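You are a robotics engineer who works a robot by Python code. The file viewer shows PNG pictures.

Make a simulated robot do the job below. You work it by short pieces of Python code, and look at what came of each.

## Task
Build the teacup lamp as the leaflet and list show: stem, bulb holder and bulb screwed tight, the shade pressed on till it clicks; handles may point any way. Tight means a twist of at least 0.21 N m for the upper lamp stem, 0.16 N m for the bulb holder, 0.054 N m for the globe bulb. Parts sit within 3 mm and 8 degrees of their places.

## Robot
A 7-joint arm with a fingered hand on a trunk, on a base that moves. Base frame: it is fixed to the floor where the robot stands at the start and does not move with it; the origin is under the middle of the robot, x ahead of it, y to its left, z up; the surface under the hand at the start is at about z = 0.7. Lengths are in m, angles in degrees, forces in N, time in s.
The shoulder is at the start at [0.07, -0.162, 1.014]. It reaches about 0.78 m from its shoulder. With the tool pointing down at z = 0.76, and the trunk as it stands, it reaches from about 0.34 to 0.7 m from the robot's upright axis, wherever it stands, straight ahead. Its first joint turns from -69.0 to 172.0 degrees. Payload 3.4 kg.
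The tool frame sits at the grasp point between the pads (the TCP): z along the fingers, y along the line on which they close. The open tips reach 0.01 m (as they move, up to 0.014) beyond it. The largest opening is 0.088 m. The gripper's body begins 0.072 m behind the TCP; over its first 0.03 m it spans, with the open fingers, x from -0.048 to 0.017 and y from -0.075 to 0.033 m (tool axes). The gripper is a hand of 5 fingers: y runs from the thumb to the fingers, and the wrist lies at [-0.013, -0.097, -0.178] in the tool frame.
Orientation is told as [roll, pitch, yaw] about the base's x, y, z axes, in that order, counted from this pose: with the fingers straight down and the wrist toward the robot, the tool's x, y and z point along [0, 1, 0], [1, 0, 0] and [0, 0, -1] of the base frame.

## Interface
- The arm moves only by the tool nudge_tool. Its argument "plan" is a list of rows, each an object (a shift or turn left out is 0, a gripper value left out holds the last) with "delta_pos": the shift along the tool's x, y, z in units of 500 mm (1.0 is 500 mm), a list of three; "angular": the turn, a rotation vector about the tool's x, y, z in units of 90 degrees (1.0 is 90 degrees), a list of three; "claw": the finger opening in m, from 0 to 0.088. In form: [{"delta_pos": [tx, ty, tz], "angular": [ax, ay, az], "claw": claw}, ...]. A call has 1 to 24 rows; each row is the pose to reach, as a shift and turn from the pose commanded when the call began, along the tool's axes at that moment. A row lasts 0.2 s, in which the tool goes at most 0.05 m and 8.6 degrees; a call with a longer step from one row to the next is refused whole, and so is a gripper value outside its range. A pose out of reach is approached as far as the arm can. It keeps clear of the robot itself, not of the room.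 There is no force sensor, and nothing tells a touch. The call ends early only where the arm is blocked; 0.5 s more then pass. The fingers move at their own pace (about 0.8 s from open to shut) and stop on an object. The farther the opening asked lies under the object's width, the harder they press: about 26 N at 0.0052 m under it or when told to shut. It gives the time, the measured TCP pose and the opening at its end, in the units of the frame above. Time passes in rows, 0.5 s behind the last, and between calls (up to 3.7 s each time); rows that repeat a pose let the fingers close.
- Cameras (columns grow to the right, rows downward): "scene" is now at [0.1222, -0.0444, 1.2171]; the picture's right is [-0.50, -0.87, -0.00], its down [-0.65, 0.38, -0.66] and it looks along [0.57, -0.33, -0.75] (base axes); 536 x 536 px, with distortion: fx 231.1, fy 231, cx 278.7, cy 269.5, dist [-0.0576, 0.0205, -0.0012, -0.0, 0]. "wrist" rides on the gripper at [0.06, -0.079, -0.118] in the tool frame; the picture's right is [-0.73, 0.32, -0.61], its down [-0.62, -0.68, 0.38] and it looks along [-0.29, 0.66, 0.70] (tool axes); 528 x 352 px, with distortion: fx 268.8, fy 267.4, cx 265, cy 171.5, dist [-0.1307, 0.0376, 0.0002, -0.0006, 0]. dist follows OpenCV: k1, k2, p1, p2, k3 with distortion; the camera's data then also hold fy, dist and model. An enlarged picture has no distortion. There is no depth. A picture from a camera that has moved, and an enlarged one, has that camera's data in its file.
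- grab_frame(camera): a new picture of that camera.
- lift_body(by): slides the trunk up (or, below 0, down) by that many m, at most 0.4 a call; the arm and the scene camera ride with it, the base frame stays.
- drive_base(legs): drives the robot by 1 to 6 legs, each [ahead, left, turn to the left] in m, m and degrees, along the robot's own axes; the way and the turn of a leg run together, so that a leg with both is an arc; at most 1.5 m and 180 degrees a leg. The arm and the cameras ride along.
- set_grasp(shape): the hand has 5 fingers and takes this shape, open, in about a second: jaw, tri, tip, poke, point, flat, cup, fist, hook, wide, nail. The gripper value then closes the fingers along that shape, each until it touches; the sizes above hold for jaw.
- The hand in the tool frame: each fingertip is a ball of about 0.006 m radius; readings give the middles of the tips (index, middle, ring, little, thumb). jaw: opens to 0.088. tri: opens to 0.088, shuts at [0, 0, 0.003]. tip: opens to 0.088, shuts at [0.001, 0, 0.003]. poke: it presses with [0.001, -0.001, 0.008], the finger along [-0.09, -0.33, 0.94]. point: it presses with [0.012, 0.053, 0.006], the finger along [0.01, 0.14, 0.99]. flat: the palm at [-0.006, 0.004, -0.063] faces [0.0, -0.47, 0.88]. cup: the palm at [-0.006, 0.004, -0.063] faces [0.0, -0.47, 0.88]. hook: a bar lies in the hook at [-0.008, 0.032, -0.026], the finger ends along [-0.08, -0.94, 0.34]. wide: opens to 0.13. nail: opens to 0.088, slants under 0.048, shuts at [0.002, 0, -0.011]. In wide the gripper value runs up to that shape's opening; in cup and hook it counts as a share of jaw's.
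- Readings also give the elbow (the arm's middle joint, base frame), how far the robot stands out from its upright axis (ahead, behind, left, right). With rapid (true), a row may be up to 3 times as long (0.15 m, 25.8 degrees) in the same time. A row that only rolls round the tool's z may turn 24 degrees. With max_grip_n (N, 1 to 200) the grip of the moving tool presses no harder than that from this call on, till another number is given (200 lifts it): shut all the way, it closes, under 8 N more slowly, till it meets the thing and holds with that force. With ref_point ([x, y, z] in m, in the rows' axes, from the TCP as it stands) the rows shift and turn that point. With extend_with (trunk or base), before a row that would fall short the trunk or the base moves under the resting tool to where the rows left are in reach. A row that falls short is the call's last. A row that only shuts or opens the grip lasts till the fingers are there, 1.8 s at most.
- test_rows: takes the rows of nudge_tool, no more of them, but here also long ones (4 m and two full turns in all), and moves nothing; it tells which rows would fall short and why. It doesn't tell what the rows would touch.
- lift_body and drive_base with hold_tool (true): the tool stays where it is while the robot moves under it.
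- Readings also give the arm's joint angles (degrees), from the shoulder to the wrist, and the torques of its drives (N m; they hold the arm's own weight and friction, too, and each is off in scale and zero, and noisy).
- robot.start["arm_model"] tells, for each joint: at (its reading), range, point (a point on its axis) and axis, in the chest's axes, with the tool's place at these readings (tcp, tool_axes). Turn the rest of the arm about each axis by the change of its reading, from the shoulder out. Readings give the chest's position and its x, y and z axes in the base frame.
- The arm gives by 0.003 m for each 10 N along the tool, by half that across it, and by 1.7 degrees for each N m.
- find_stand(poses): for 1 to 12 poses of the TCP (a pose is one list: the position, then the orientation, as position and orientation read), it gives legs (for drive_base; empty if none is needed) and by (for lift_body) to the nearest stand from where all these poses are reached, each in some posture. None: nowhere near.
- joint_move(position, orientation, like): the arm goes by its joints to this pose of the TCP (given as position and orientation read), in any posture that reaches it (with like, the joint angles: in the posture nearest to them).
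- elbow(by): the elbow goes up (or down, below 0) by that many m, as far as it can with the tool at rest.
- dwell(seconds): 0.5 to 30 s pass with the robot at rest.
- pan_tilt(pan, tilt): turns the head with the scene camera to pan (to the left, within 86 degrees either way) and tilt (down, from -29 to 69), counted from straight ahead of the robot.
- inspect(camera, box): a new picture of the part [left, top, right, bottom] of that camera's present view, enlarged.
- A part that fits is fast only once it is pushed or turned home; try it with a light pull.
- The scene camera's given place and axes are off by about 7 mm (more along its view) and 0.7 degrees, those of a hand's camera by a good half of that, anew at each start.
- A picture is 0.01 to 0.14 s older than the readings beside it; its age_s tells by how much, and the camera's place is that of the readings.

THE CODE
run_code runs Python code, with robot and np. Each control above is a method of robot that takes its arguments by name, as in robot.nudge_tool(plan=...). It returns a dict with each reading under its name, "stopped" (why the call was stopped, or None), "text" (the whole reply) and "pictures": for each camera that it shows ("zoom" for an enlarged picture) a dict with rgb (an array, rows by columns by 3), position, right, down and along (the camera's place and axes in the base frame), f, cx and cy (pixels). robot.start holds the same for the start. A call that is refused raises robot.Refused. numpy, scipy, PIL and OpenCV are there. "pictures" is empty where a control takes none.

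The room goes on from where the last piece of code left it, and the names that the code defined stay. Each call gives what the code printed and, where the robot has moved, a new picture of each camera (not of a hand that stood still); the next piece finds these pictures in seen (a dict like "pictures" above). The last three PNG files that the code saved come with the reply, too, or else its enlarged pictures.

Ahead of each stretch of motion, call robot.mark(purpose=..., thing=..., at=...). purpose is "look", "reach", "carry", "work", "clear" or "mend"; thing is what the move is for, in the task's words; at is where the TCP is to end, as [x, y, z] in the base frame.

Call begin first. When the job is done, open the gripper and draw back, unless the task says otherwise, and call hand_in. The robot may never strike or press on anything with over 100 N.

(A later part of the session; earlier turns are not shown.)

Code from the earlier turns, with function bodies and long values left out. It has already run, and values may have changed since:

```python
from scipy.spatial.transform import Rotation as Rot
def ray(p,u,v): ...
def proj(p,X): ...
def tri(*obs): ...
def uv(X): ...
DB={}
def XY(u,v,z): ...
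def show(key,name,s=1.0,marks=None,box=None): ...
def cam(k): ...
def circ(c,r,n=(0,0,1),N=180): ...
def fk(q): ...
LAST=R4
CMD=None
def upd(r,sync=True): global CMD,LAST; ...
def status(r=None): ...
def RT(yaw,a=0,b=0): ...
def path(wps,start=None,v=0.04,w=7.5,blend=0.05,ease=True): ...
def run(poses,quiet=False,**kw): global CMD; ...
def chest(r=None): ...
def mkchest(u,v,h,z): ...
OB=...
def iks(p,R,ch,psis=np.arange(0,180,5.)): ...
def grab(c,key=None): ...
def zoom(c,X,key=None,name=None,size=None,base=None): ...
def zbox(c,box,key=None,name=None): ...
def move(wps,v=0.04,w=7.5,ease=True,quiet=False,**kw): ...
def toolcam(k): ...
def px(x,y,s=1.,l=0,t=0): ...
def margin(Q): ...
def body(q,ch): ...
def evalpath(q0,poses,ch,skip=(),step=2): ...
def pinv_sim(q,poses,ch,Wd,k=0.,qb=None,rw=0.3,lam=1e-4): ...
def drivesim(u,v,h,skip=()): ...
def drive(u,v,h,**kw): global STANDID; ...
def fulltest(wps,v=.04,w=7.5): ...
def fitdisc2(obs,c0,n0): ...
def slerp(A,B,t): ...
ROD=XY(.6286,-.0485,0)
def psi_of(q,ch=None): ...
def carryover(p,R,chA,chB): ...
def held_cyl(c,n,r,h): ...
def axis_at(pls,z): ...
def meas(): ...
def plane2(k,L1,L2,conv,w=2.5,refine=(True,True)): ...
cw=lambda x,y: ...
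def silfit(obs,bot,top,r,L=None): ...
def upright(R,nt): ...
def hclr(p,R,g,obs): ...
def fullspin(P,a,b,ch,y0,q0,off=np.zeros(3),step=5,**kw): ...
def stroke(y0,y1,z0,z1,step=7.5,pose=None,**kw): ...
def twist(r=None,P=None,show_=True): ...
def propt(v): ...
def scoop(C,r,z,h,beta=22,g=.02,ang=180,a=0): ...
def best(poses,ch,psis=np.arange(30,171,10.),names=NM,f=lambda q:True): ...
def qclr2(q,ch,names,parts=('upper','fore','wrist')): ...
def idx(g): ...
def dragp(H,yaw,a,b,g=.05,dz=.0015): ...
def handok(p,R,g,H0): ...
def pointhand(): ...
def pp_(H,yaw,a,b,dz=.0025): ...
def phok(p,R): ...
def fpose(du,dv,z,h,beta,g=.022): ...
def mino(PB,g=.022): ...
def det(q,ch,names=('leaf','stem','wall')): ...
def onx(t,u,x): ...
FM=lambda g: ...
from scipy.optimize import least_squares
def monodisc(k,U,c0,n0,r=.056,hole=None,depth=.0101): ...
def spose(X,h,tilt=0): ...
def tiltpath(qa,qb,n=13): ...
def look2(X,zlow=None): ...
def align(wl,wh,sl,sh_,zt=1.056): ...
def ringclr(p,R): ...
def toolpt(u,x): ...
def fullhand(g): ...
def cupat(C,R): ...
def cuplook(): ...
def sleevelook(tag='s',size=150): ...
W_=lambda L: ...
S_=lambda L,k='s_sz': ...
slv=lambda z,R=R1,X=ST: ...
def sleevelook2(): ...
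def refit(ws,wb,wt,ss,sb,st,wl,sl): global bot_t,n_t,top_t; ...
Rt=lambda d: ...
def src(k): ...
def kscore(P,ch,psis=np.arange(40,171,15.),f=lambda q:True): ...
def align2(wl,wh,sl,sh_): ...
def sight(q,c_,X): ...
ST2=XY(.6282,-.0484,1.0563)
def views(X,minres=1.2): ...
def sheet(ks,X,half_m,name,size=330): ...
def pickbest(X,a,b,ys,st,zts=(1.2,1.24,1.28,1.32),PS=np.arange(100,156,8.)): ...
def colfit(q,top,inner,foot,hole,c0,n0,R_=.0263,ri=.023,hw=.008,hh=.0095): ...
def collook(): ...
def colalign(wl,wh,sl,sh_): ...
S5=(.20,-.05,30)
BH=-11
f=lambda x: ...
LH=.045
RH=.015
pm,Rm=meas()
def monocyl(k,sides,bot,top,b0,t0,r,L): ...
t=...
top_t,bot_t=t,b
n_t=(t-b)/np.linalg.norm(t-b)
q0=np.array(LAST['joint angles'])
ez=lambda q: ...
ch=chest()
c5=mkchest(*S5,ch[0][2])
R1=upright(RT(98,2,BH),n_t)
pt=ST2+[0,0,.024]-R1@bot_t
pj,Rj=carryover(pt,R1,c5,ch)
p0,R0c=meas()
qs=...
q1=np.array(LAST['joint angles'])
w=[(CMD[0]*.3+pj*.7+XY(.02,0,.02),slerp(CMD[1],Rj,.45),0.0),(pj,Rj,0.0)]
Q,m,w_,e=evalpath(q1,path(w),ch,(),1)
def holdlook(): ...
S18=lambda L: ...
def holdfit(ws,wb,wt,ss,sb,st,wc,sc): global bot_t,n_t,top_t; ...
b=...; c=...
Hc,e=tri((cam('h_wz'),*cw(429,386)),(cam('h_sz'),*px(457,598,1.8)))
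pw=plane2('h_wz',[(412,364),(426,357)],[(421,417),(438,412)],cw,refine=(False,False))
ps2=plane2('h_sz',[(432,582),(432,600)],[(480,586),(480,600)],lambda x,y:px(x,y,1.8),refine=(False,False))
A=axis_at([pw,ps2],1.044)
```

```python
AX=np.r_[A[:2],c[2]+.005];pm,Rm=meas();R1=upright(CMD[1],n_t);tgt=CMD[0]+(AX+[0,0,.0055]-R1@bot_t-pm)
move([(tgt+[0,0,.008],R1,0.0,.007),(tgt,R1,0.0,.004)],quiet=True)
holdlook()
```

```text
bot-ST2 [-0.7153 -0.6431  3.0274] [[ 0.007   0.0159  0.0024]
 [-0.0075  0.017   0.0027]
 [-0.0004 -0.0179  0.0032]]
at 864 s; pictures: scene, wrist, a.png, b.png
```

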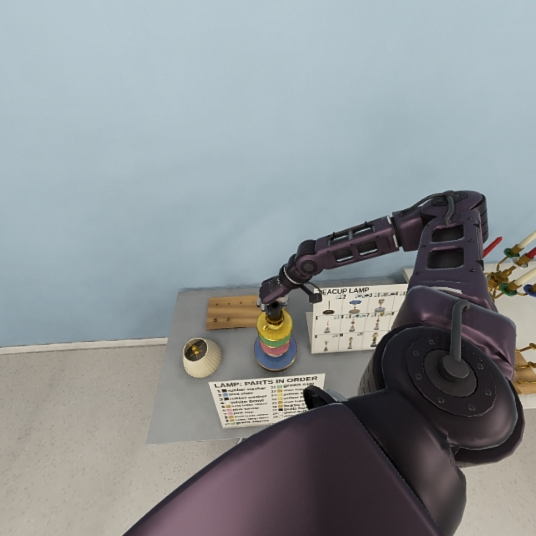

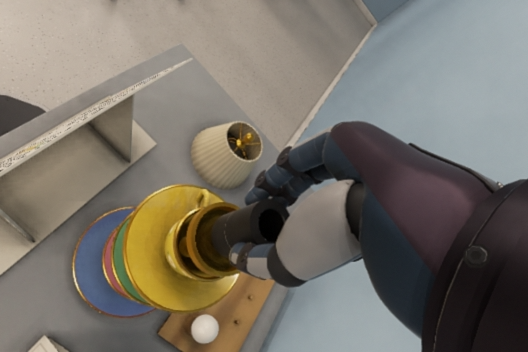

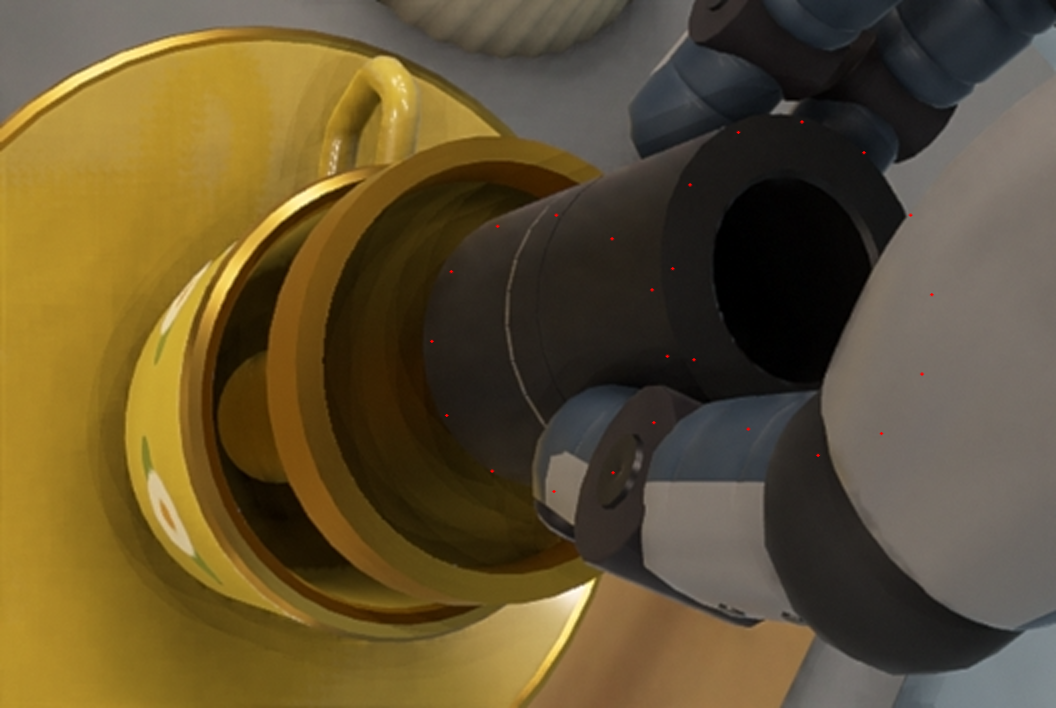

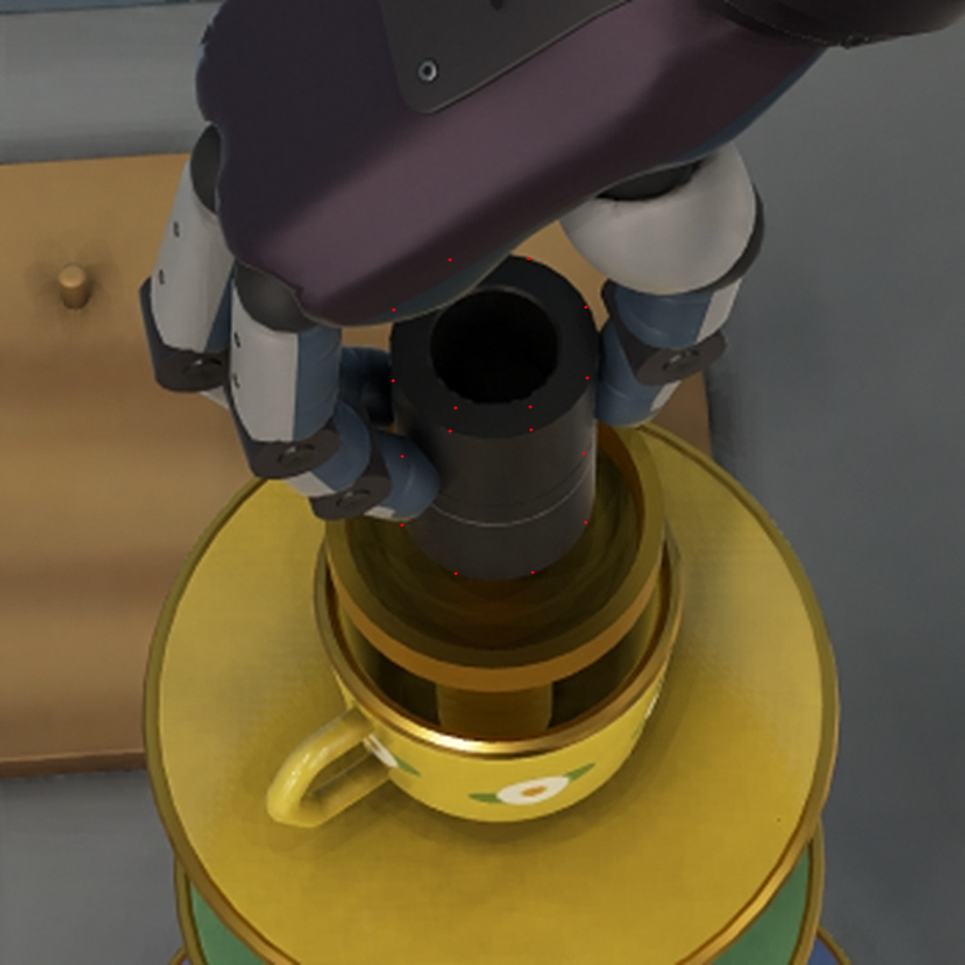

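```python
HW=([(520,208),(600,176),(690,140)],[(424,345),(430,295),(452,252),(485,224),(435,400),(465,450),(505,477)],[(662,245),(675,180),(715,135),(775,114),(835,135),(885,185),(905,215),(672,315),(695,372)])
b,c=holdfit(*HW,[(391,400),(597,410),(595,470)],[(403,528),(438,566),(496,581),(552,566),(587,522)],[(390,346),(520,255),(562,273),(601,346),(577,405),(497,438),(422,412)],
 [(296,365),(312,280),(358,200),(425,150),(497,136),(560,148),(600,172),(312,445),(360,525),(430,582),(505,604),(570,588)],[(326,535),(664,535),(655,470),(348,600),(408,652),(494,670),(583,648),(643,600)])
print(uv(meas()[0]-CMD[0])*1000)
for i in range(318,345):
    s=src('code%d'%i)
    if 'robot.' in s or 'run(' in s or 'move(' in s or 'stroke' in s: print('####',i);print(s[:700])
```

```text
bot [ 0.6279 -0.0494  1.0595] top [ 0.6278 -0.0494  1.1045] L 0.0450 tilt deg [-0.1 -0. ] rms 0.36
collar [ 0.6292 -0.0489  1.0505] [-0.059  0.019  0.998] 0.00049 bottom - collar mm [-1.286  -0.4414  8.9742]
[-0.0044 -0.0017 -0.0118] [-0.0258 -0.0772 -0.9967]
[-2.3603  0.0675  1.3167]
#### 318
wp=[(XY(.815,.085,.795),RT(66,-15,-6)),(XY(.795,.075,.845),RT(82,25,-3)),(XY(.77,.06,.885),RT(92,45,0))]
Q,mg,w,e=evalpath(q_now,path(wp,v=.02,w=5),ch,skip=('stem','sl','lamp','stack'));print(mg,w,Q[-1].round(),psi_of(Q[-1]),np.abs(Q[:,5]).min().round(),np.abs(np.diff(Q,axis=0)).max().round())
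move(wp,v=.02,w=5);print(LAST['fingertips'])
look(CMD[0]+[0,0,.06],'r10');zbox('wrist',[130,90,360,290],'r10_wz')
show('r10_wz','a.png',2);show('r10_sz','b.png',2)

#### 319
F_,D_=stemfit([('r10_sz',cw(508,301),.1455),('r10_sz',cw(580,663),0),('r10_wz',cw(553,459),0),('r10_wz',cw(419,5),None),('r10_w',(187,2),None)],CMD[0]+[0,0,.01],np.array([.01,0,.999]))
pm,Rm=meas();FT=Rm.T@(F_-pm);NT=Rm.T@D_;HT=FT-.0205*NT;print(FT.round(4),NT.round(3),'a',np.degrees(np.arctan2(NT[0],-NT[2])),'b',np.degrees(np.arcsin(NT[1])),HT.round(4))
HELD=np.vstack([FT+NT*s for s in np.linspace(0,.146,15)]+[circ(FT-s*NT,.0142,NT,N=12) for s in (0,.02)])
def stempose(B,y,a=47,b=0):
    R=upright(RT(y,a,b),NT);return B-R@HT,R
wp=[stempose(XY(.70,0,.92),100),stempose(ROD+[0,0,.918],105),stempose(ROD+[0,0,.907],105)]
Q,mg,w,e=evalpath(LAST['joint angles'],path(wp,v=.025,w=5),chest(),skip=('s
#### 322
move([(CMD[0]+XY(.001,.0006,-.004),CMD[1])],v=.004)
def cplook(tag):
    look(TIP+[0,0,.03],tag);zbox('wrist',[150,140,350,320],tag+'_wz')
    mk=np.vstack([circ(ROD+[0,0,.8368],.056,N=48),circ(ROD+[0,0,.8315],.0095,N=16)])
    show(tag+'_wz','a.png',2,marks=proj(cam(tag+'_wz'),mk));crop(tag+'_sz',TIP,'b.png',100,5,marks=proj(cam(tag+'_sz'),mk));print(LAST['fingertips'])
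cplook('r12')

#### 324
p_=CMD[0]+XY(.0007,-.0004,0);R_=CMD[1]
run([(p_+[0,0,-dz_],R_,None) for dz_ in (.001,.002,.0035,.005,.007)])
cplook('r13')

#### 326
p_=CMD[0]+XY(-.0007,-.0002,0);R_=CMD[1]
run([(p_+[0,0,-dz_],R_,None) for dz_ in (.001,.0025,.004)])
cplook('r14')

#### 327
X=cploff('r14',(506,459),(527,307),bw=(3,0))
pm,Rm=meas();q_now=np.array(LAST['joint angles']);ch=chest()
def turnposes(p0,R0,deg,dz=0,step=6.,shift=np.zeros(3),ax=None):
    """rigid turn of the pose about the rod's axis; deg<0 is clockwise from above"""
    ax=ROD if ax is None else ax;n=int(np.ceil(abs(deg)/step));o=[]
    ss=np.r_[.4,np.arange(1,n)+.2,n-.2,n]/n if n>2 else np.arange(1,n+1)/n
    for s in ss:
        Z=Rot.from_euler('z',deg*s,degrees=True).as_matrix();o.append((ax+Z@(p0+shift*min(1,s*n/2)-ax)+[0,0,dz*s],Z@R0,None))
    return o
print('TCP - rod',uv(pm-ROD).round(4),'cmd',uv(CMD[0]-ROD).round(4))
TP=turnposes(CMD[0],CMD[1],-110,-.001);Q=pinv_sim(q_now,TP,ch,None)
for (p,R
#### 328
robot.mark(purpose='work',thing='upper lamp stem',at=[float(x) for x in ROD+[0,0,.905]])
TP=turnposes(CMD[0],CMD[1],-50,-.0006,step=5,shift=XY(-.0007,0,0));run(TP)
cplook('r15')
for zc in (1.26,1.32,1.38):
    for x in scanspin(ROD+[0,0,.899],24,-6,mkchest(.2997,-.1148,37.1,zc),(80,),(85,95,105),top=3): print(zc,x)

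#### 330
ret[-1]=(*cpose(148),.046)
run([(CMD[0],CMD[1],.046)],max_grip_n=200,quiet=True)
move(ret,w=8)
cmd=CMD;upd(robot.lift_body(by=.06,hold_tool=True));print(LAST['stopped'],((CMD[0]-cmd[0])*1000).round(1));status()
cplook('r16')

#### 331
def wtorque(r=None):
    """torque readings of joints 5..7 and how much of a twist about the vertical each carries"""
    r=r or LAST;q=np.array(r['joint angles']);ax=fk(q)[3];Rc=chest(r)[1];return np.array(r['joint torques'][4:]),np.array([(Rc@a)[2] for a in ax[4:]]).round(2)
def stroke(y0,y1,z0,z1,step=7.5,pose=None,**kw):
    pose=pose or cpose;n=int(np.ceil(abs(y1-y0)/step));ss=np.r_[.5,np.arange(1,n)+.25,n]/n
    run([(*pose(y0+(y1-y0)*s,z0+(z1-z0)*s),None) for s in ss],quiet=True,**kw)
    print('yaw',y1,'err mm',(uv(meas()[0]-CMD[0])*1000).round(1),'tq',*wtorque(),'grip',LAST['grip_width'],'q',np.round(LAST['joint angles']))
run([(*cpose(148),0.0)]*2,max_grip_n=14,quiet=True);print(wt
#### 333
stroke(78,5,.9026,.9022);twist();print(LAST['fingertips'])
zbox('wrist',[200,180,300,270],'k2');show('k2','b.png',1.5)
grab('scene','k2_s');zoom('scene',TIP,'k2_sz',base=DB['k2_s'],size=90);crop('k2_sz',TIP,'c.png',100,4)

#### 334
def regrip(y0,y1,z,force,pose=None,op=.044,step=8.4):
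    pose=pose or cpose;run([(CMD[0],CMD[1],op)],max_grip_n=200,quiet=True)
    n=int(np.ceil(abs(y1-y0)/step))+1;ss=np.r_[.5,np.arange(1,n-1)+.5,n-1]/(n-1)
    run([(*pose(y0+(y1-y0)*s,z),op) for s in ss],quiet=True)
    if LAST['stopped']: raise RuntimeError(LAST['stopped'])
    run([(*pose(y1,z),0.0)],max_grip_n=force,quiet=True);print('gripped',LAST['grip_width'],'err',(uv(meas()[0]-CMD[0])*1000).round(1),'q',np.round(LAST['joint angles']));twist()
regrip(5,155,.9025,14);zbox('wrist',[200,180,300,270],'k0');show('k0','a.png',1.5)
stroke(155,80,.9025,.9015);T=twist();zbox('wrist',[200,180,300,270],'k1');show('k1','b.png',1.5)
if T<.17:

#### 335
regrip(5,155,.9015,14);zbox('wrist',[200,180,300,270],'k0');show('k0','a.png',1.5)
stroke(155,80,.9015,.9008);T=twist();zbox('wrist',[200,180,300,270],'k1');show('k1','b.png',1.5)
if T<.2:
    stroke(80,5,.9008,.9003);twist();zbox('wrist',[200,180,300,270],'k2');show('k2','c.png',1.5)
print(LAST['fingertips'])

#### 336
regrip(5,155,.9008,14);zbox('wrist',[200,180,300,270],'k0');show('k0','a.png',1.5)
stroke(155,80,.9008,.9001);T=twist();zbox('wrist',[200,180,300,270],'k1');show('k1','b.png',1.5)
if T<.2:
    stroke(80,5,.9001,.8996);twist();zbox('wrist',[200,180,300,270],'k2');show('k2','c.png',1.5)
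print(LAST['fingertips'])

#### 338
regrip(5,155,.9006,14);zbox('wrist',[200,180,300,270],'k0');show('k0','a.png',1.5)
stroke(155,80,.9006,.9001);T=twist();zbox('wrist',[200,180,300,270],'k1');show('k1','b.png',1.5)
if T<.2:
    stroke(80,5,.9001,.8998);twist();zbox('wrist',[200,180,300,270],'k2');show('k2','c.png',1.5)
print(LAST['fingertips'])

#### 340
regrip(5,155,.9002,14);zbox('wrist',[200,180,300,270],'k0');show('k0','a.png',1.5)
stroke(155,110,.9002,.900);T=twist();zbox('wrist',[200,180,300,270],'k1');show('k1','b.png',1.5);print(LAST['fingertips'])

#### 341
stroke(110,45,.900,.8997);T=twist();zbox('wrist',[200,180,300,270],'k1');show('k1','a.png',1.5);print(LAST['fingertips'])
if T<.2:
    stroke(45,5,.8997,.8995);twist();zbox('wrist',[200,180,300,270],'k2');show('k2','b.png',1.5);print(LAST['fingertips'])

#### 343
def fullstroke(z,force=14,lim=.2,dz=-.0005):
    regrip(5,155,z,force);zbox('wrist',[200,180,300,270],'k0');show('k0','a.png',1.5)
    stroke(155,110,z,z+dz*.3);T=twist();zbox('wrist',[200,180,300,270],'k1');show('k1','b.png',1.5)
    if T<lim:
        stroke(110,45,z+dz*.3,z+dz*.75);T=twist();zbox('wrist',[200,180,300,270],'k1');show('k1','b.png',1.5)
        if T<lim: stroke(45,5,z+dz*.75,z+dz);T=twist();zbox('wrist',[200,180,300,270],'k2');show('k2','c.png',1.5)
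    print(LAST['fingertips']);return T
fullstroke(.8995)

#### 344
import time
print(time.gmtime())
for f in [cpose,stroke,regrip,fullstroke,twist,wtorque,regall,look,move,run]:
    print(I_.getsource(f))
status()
at 864 s; pictures: none, as the robot has not moved
```

```python
p_=CMD[0]+XY(.0012,.0004,0);R_=CMD[1]
run([(p_+[0,0,-dz_],R_,0.0) for dz_ in (.0005,.0012,.0025,.004,.006,.008)],quiet=True)
holdlook();twist();print(uv(meas()[0]-CMD[0])*1000,LAST['joint torques'])
```

```text
bot-ST2 [ 2.8572  0.55   -5.7077] [[ 0.007   0.0159  0.0024]
 [-0.0075  0.017   0.0027]
 [-0.0004 -0.0179  0.0032]]
   net tq [ 0.1   0.12 -0.08] side force [-0.9 -1.4] clockwise twist -0.15 +- 0.06
[-0.3892  1.2019  0.4167] [6.66, 1.24, 4.02, 0.93, 0.21, 0.52, -0.08]
at 865 s; pictures: scene, wrist, a.png, b.png
```

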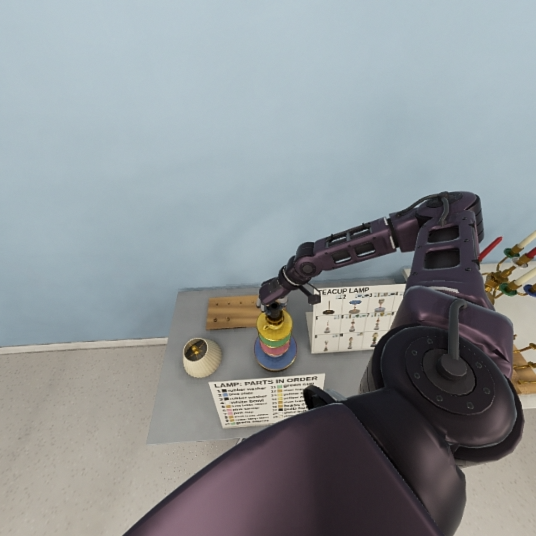

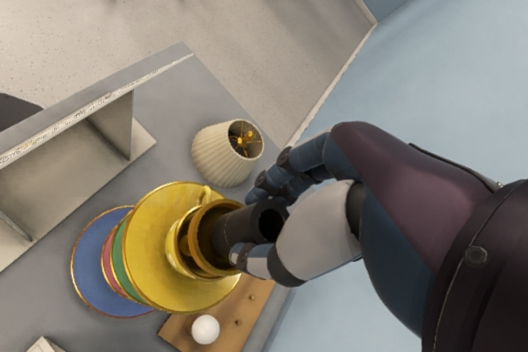

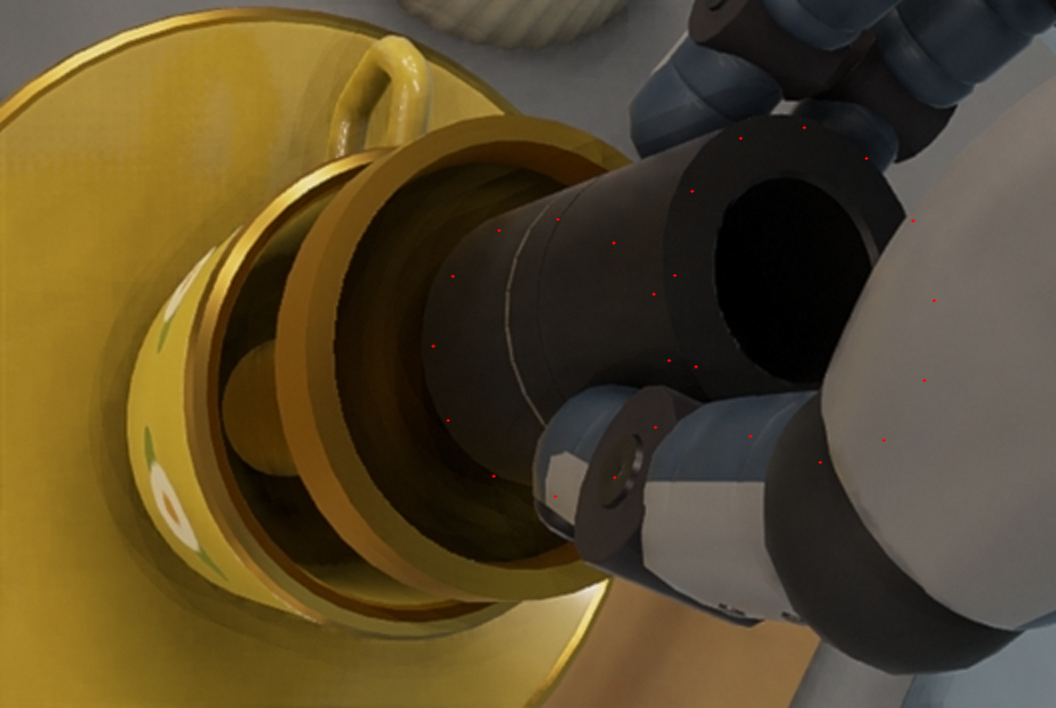

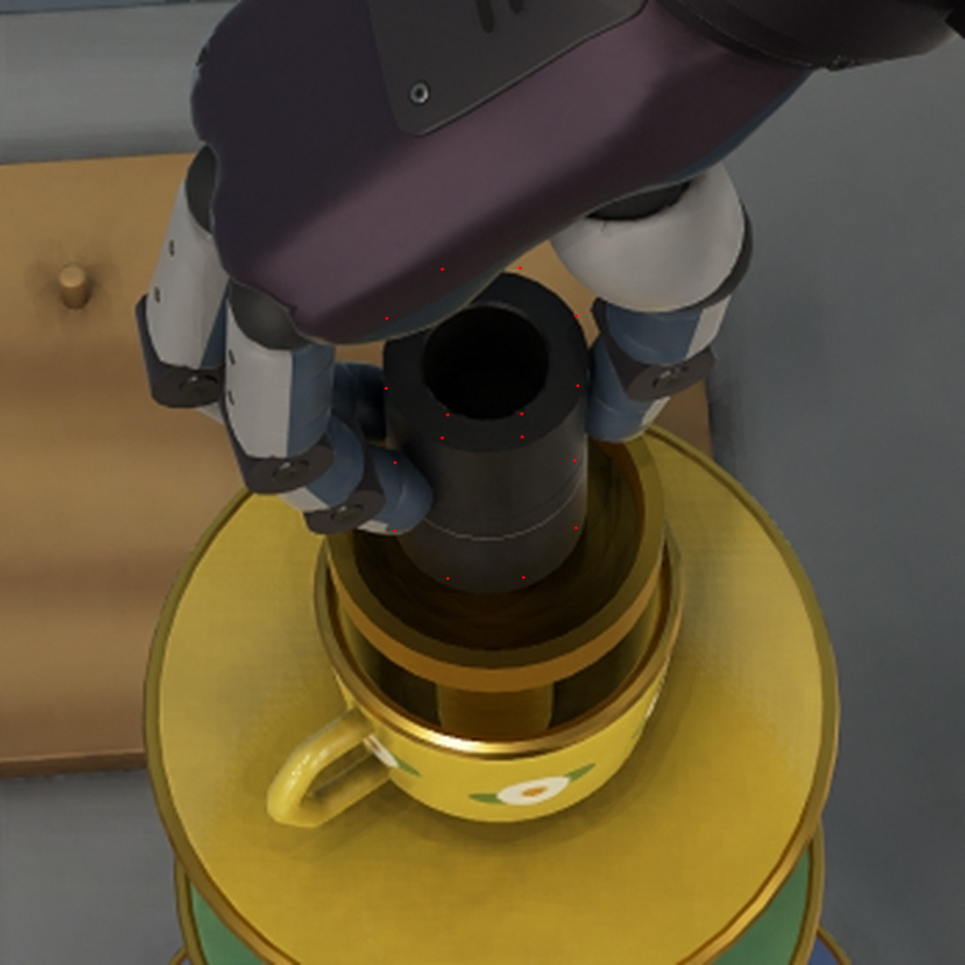

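```python
b,c=holdfit(*HW,[(384,410),(588,430),(586,490)],[(396,540),(430,578),(487,593),(543,578),(578,535)],[(383,362),(512,272),(552,289),(591,360),(567,419),(487,452),(413,427)],
 [(303,355),(319,268),(367,185),(438,130),(512,115),(580,128),(630,162),(320,437),(368,518),(438,577),(515,600),(590,587)],[(326,535),(664,535),(655,470),(348,600),(408,652),(494,670),(583,648),(643,600)])
```

```text
bot [ 0.6292 -0.0479  1.0534] top [ 0.6289 -0.0481  1.0983] L 0.0450 tilt deg [-0.4 -0.3] rms 0.44
collar [ 0.6283 -0.0487  1.0539] [-0.127  0.051  0.991] 0.00067 bottom - collar mm [ 0.9313  0.8494 -0.5328]
[-0.0024 -0.0019 -0.0146] [-0.0202 -0.0817 -0.9964]
at 865 s; pictures: none, as the robot has not moved
```

```python
p_=CMD[0]+XY(-.0006,-.0009,0);R_=CMD[1]
run([(p_+[0,0,-dz_],R_,0.0) for dz_ in (.001,.0025,.004,.005)],quiet=True)
holdlook();twist();print(uv(meas()[0]-CMD[0])*1000,LAST['joint torques'])
```

```text
bot-ST2 [ 0.2862  0.1721 -6.1428] [[ 0.007   0.0159  0.0024]
 [-0.0075  0.017   0.0027]
 [-0.0004 -0.0179  0.0032]]
   net tq [-0.17 -0.18 -0.08] side force [0.6 1.3] clockwise twist -0.06 +- 0.06
[-0.5112  1.7431  2.2167] [6.47, 1.75, 3.56, 0.25, -0.06, 0.22, -0.08]
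at 866 s; pictures: scene, wrist, a.png, b.png
```

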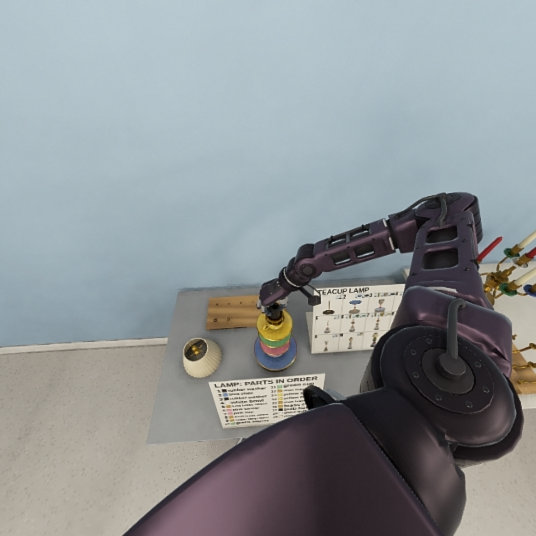

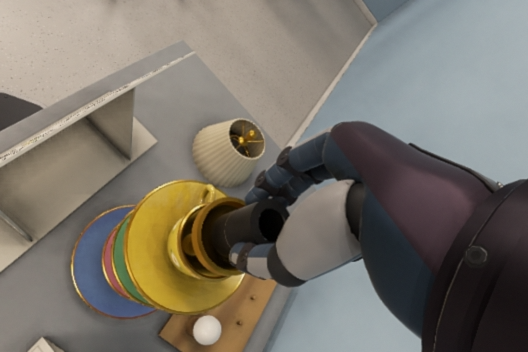

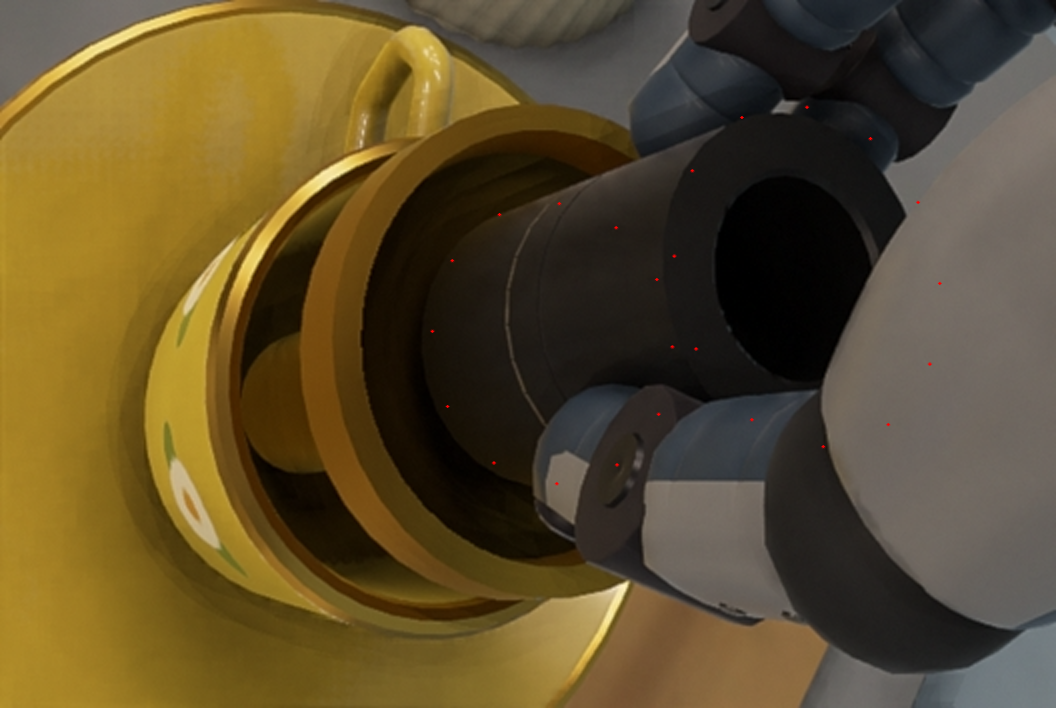

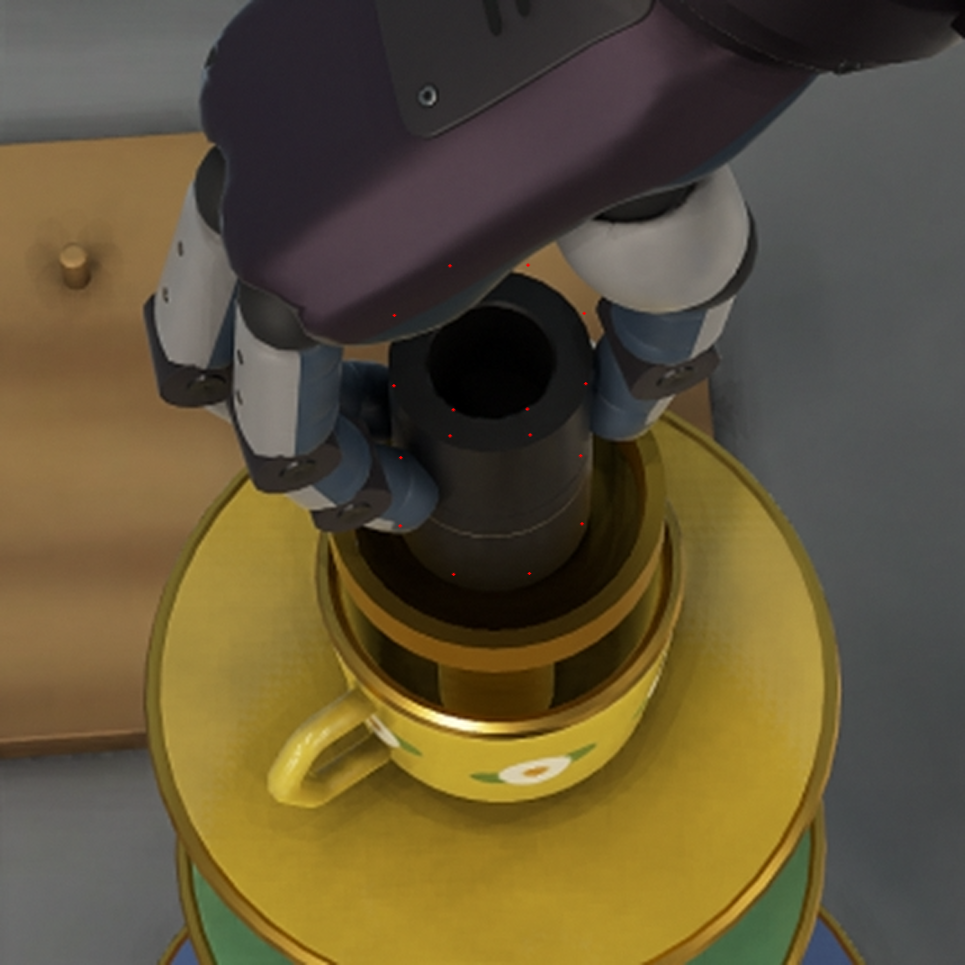

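```python
AXH=XY(.6288,-.0486,0);GHn=np.array([-.0015,-.0005,.003]);Rnow=CMD[1].copy();pm,Rm=meas()
ynow=np.degrees(np.arctan2(*uv(Rnow[:,1])[1::-1]));z0=(CMD[0]+Rnow@GHn)[2];print(ynow,z0,uv(pm+Rm@GHn),uv(CMD[0]+Rnow@GHn))
def hpose0(y,z): R=Rot.from_euler('z',y-ynow,degrees=True).as_matrix()@Rnow;return AXH+[0,0,z]-R@GHn,R
ch=chest();q0=np.array(LAST['joint angles'])
Q=pinv_sim(q0,[hpose0(y,z0) for y in np.arange(ynow,0,-5)],ch,None)
for y,q in list(zip(np.arange(ynow,0,-5),Q))[::3]: print(round(y),q.round(),round(margin([q])),round(body(q,ch),3),round(qclr2(q,ch,('list','leaf','wall')),3))
robot.mark(purpose='work',thing='bulb holder',at=[float(x) for x in AXH+[0,0,z0-.005]])
stroke(ynow,20,z0,z0-.0003,pose=hpose0);twist()
holdlook()
```

```text
97.3116300245423 1.075268601167934 [ 0.6278 -0.0485  1.0775] [ 0.6283 -0.0502  1.0753]
97 [  79.   69. -118.  114.   85.  -26.  -30.] 29 0.216 0.243
82 [  74.   71. -113.  118.   59.  -27.    6.] 26 0.192 0.246
67 [  65.   72. -105.  123.   38.  -34.   36.] 21 0.173 0.251
52 [  59.   71. -100.  126.   26.  -45.   58.] 18 0.161 0.247
37 [ 56.  69. -97. 129.  20. -57.  75.] 15 0.159 0.243
22 [ 53.  65. -94. 130.  18. -70.  89.] 11 0.167 0.24
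7 [ 52.  61. -92. 130.  20. -82. 102.] -1 0.162 0.238
yaw 20 err mm [-0.9 -0.5  0.9] tq [-0.46 -0.14 -0.02] [-0.28  0.54 -0.84] grip 0.023 q [ 53.  65. -94. 130.  18. -73.  91.]
   net tq [-0.04 -0.13 -0.02] side force [ 0.7 -0.1] clockwise twist -0.01 +- 0.05
bot-ST2 [ 0.1377 -1.1005 -7.7598] [[ 0.0057  0.015   0.0033]
 [-0.0069  0.0169  0.0034]
 [ 0.0006 -0.0192  0.0013]]
at 869 s; pictures: scene, wrist, a.png, b.png
```

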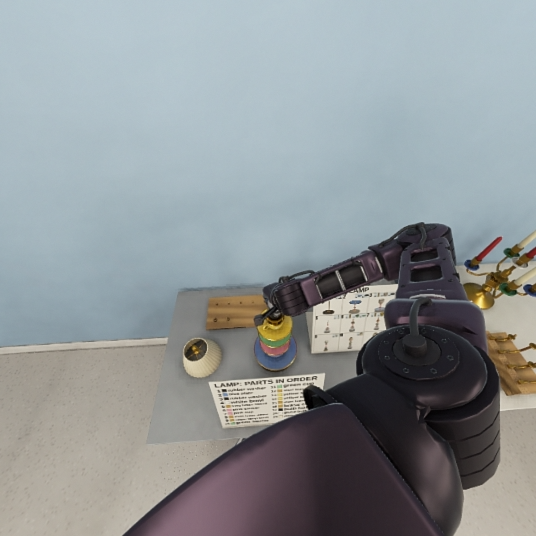

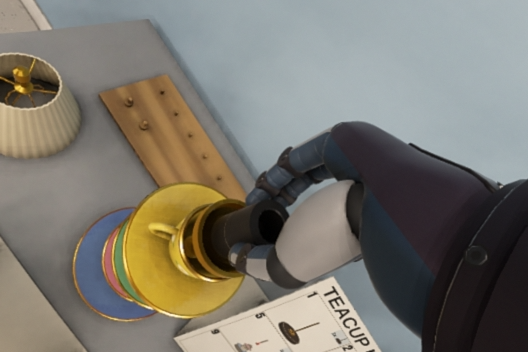

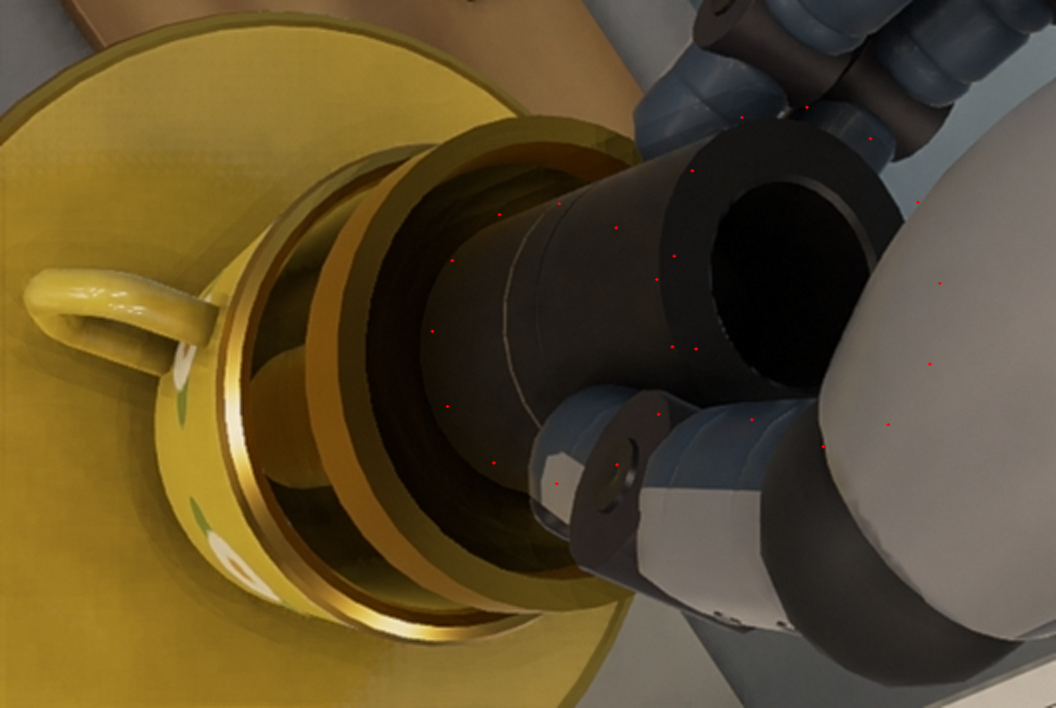

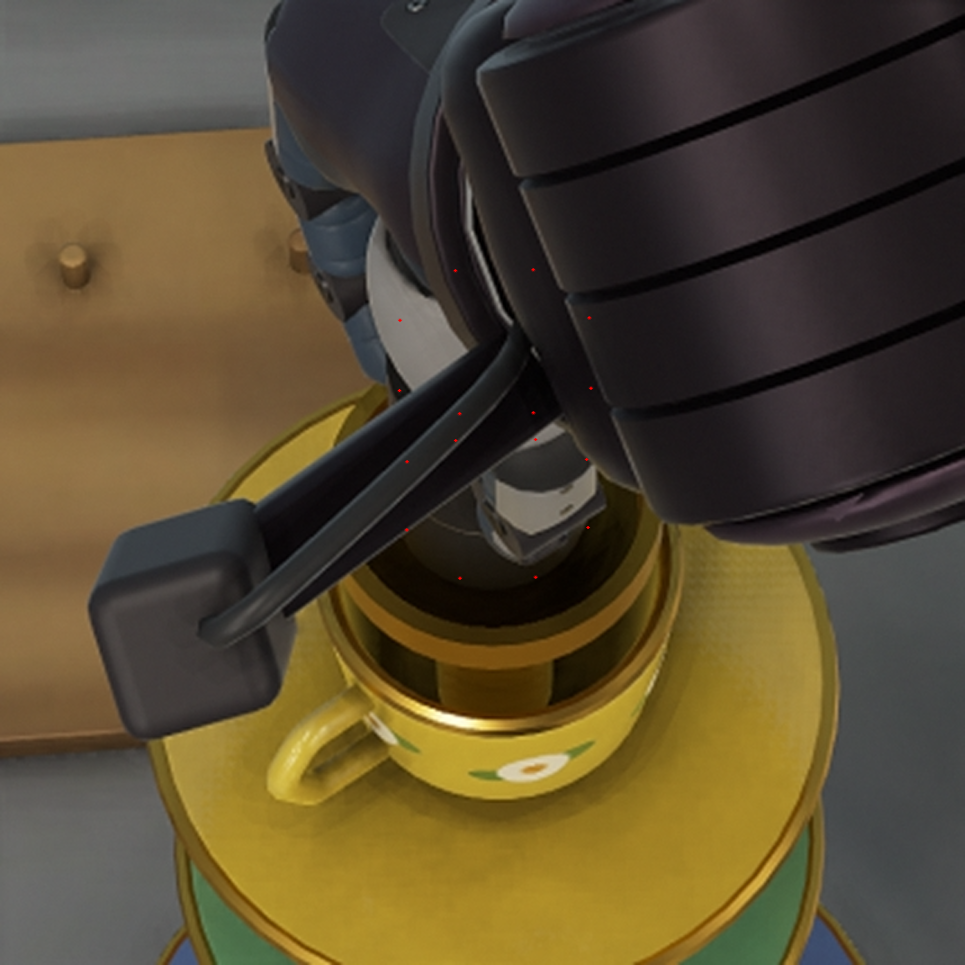

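```python
GHs=np.array([-.001,-.0005,.003])
def hpose(y,z,b=-11): R=RT(y,0,b);return AXH+[0,0,z]-R@GHs,R
ch=chest();q0=np.array(LAST['joint angles']);ys=np.arange(20,240,5.)
Q=pinv_sim(q0,[hpose(y,1.074) for y in ys],ch,None)
for y,q in list(zip(ys,Q))[::3]: print(round(y),q.round(),round(margin([q])),round(body(q,ch),3),round(qclr2(q,ch,('list','leaf','wall')),3),round(hclr(*hpose(y,1.07),.044,{'s':OB['stack']})['s'],3))
Qb=pinv_sim(Q[0],[hpose(y,1.074) for y in np.arange(20,-10,-5.)],ch,None);print(Qb.round())
```

```text
20 [ 56.  65. -93. 127.  30. -69.  86.] 12 0.187 0.248 0.008
35 [ 58.  67. -95. 125.  32. -59.  70.] 19 0.177 0.251 0.008
50 [ 61.  69. -98. 123.  38. -50.  52.] 21 0.175 0.254 0.008
65 [  65.   69. -101.  121.   48.  -42.   32.] 23 0.181 0.254 0.008
80 [  69.   69. -105.  117.   62.  -38.    7.] 27 0.194 0.252 0.008
95 [  72.   68. -108.  114.   77.  -37.  -18.] 30 0.212 0.25 0.008
110 [  74.   66. -108.  110.   90.  -41.  -42.] 34 0.234 0.25 0.008
125 [  74.   63. -107.  107.   98.  -47.  -61.] 34 0.254 0.251 0.008
140 [  74.   61. -107.  104.  102.  -54.  -77.] 27 0.253 0.253 0.008
155 [  75.   58. -107.  102.  104.  -60.  -91.] 21 0.249 0.249 0.008
170 [  75.   55. -107.  100.  104.  -66. -103.] 15 0.248 0.247 0.008
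185 [  76.   53. -108.   99.  102.  -72. -114.] 9 0.246 0.249 0.008
200 [  77.   50. -109.  100.  100.  -76. -124.] 5 0.24 0.255 0.008
215 [  78.   48. -111.  101.   96.  -80. -134.] 1 0.235 0.265 0.008
230 [  79.   47. -113.  103.   92.  -83. -144.] -2 0.234 0.262 0.008
[[ 56.  65. -93. 127.  30. -69.  86.]
 [ 55.  64. -92. 127.  30. -72.  91.]
 [ 55.  63. -91. 127.  30. -75.  96.]
 [ 54.  62. -91. 127.  30. -78. 100.]
 [ 54.  61. -90. 127.  30. -81. 105.]
 [ 53.  60. -89. 126.  31. -84. 109.]]
at 869 s; pictures: none, as the robot has not moved
```

```python
ez=lambda q:(ch[1]@fk(q)[2][3]+ch[0])[2];p0,R0c=meas();print(round(psi_of(q0)))
for psi_ in (110,114,118,122,126):
    qs=min([q for _,q,m in iks(p0,R0c,ch,(psi_,))],key=lambda q:np.abs(q-q0).sum())
    for b_ in (-11,-14):
        q_=pinv_sim(qs,[hpose(20,1.074,b_)],ch,None)[-1]
        ya,yb,Qs=fullspin(AXH+[0,0,1.072],0,b_,ch,20,q_,GHs)
        print(psi_,b_,round(ez(qs)-ez(q0),3),ya,yb,np.abs(np.diff(Qs,axis=0)).max().round(),np.abs(Qs[:,5]).min().round(),Qs[:,2].min().round(),Qs[0].round())
```

```text
98
110 -11 0.036 75 5 7.0 27.0 -138.0 [  94.   62. -138.  118.   50.  -27.   32.]
110 -14 0.036 80 0 7.0 28.0 -138.0 [  95.   60. -138.  117.   59.  -28.   21.]
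114 -11 0.048 60 5 6.0 34.0 -139.0 [  94.   62. -139.  121.   35.  -34.   59.]
114 -14 0.048 60 -5 6.0 35.0 -138.0 [  94.   60. -138.  120.   41.  -35.   56.]
118 -11 0.06 40 0 5.0 46.0 -138.0 [  92.   60. -138.  125.   27.  -46.   86.]
118 -14 0.06 40 -10 5.0 45.0 -139.0 [  94.   59. -139.  123.   33.  -45.   83.]
122 -11 0.071 20 -5 4.0 57.0 -139.0 [  93.   56. -139.  127.   27.  -57.  109.]
122 -14 0.071 20 -15 4.0 55.0 -140.0 [  94.   55. -140.  125.   33.  -55.  106.]
Traceback (most recent call last):
  File "code567", line 7, in <module>
    print(psi_,b_,round(ez(qs)-ez(q0),3),ya,yb,np.abs(np.diff(Qs,axis=0)).max().round(),np.abs(Qs[:,5]).min().round(),Qs[:,2].min().round(),Qs[0].round())
                                               ~~~~~~~~~~~~~~~~~~~~~~~~~~~~~~^^
ValueError: zero-size array to reduction operation maximum which has no identity
at 869 s; pictures: none, as the robot has not moved
```

```python
for psi_ in (None,101,104,107):
    qs=q0 if psi_ is None else min([q for _,q,m in iks(p0,R0c,ch,(psi_,))],key=lambda q:np.abs(q-q0).sum())
    for b_ in (-11,-14):
        q_=pinv_sim(qs,[hpose(20,1.074,b_)],ch,None)[-1]
        ya,yb,Qs=fullspin(AXH+[0,0,1.072],0,b_,ch,20,q_,GHs)
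        print(psi_,b_,round(ez(qs)-ez(q0),3),ya,yb,np.abs(Qs[:,5]).min().round(),Qs[:,2].min().round(),Qs[0].round())
```

```text
None -11 0.0 185 15 37.0 -109.0 [  76.   52. -108.   99.  102.  -71. -114.]
None -14 0.0 190 15 41.0 -108.0 [  76.   53. -108.  102.   98.  -72. -115.]
101 -11 0.008 195 15 34.0 -116.0 [  80.   50. -114.   99.  103.  -72. -122.]
101 -14 0.008 200 10 39.0 -114.0 [  80.   50. -114.  102.   98.  -72. -122.]
104 -11 0.018 215 10 30.0 -127.0 [  86.   45. -123.  100.  101.  -73. -136.]
104 -14 0.018 225 10 35.0 -124.0 [  87.   46. -124.  104.   95.  -73. -140.]
107 -11 0.027 90 10 24.0 -138.0 [  95.   61. -138.  115.   71.  -24.   -1.]
107 -14 0.027 265 5 29.0 -135.0 [  94.   40. -135.  111.   83.  -71. -164.]
at 869 s; pictures: none, as the robot has not moved
```

```python
def hpose(y,z,b=-13): R=RT(y,0,b);return AXH+[0,0,z]-R@GHs,R
def back(y0,y1,z,pose,op,step=11.):
    n=int(np.ceil(abs(y1-y0)/step))+1;ss=np.r_[.4,np.arange(1,n-2)+.3,n-1.45,n-1]/(n-1)
    run([(*pose(y0+(y1-y0)*s,z),op) for s in ss],quiet=True,rapid=True)
    if LAST['stopped']: raise RuntimeError(LAST['stopped'])
run([(CMD[0],CMD[1],.044)],max_grip_n=200,quiet=True)
cmd=CMD;upd(robot.elbow(by=.02));q0=np.array(LAST['joint angles']);print(round(psi_of(q0)),q0,uv(CMD[0]-cmd[0])*1000)
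ch=chest();q_=pinv_sim(q0,[hpose(20,1.074)],ch,None)[-1];ya,yb,Qs=fullspin(AXH+[0,0,1.073],0,-13,ch,20,q_,GHs);print(ya,yb,Qs[:,2].min())
YA=min(ya-5,220);assert YA>170
run([(*hpose(22,1.0745,-9),.044)],quiet=True)
back(22,YA,1.0745,hpose,.044);print(np.round(LAST['joint angles']),uv(meas()[0]-CMD[0])*1000);T0=twist()
grab('wrist','h_w');zbox('wrist',[150,160,330,290],'h_wz');show('h_wz','a.png',1.5,marks=proj(cam('h_wz'),circ(AXH+[0,0,1.092],RH,N=12)))
```

```text
102 [  63.9   64.1 -106.1  130.8   18.7  -71.1   96.4] [-0.34    1.2703  1.8167]
220 10 -124.32047856767053
[  87.   46. -123.  103.   99.  -72. -133.] [-1.1436 -0.2168 -1.7106]
   net tq [ 0.02  0.01 -0.  ] side force [0.1 0. ] clockwise twist 0.00 +- 0.04
at 876 s; pictures: scene, wrist, a.png
```

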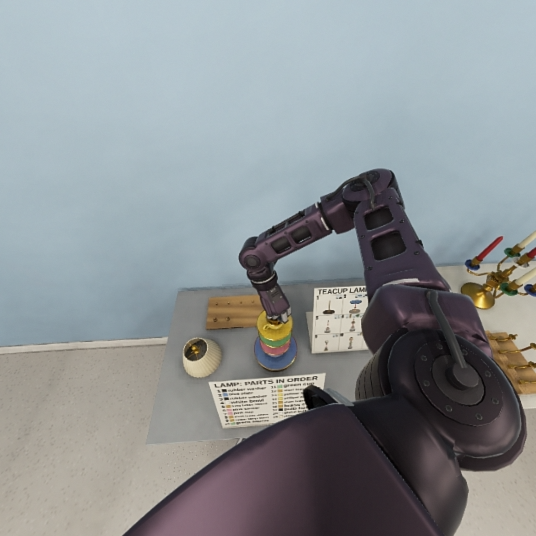

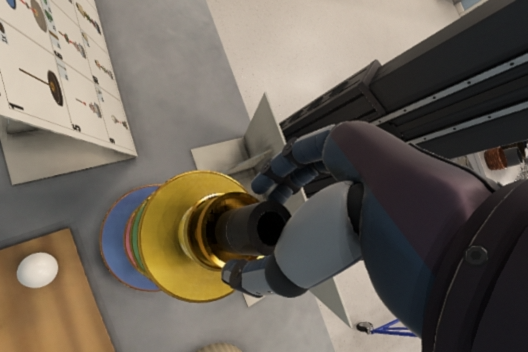

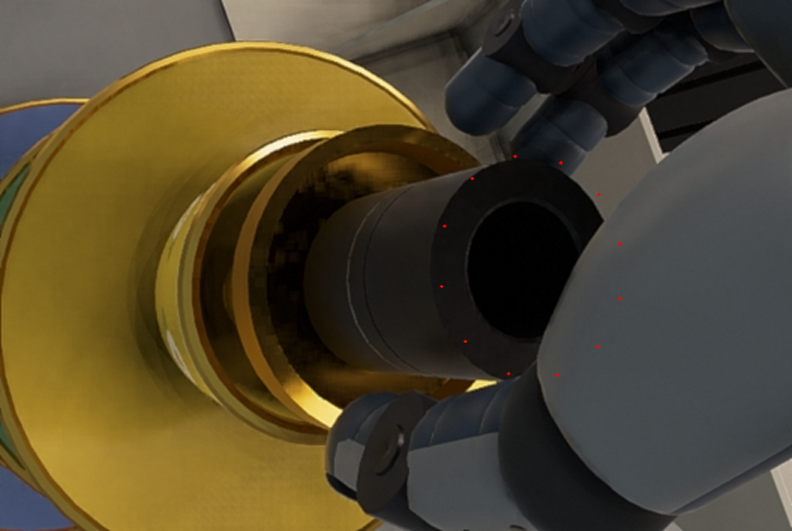

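```python
import time
status()
```

```text
t 876.5 stop None pos [ 0.5754 -0.2548  1.0756] uv [ 0.6273 -0.0503  1.0756] ori [0.1, 12.8, -164.3] grip 0.0442 tri
  q [87.0, 46.4, -123.0, 103.3, 99.1, -71.9, -133.3] tq [9.38, 0.68, 3.6, 0.83, 0.24, -0.23, 0.0] elbow uv [ 0.638  -0.2232  1.4209] base [0.1698, -0.1127, 10.4] chest z 1.4498
  meas-cmd mm [-1.2  0.2 -1.7] deg [-0.15  0.17 -0.02]
at 876 s; pictures: none, as the robot has not moved
```

```python
robot.mark(purpose='work',thing='bulb holder',at=[float(x) for x in hpose(15,1.0738)[0]])
ZH=1.0745;TURN=77
def hstroke(y1=15,N=11,dz=-.0007):
    global ZH,TURN
    run([(*hpose(YA,ZH),0.0)],max_grip_n=N,quiet=True);print('grip',LAST['grip_width']);twist()
    stroke(YA,y1,ZH,ZH+dz,pose=hpose);ZH+=dz;TURN+=YA-y1;twist()
hstroke()
holdlook()
```

```text
grip 0.0257
   net tq [ 0.14 -0.01 -0.07] side force [ 0.8 -0.4] clockwise twist -0.06 +- 0.04
yaw 15 err mm [0.1 1.9 0.1] tq [-0.54 -0.76 -0.05] [-0.37  0.41 -0.91] grip 0.0221 q [  67.   63. -105.  126.   32.  -69.   95.]
   net tq [-0.23 -0.75 -0.05] side force [ 3.7 -0.7] clockwise twist 0.04 +- 0.04
bot-ST2 [-2.7979  0.2953 -9.4925] [[ 0.0083  0.0144  0.0029]
 [-0.0073  0.0169  0.0025]
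 [ 0.0013 -0.0198  0.0029]]
at 885 s; pictures: scene, wrist, a.png, b.png
```

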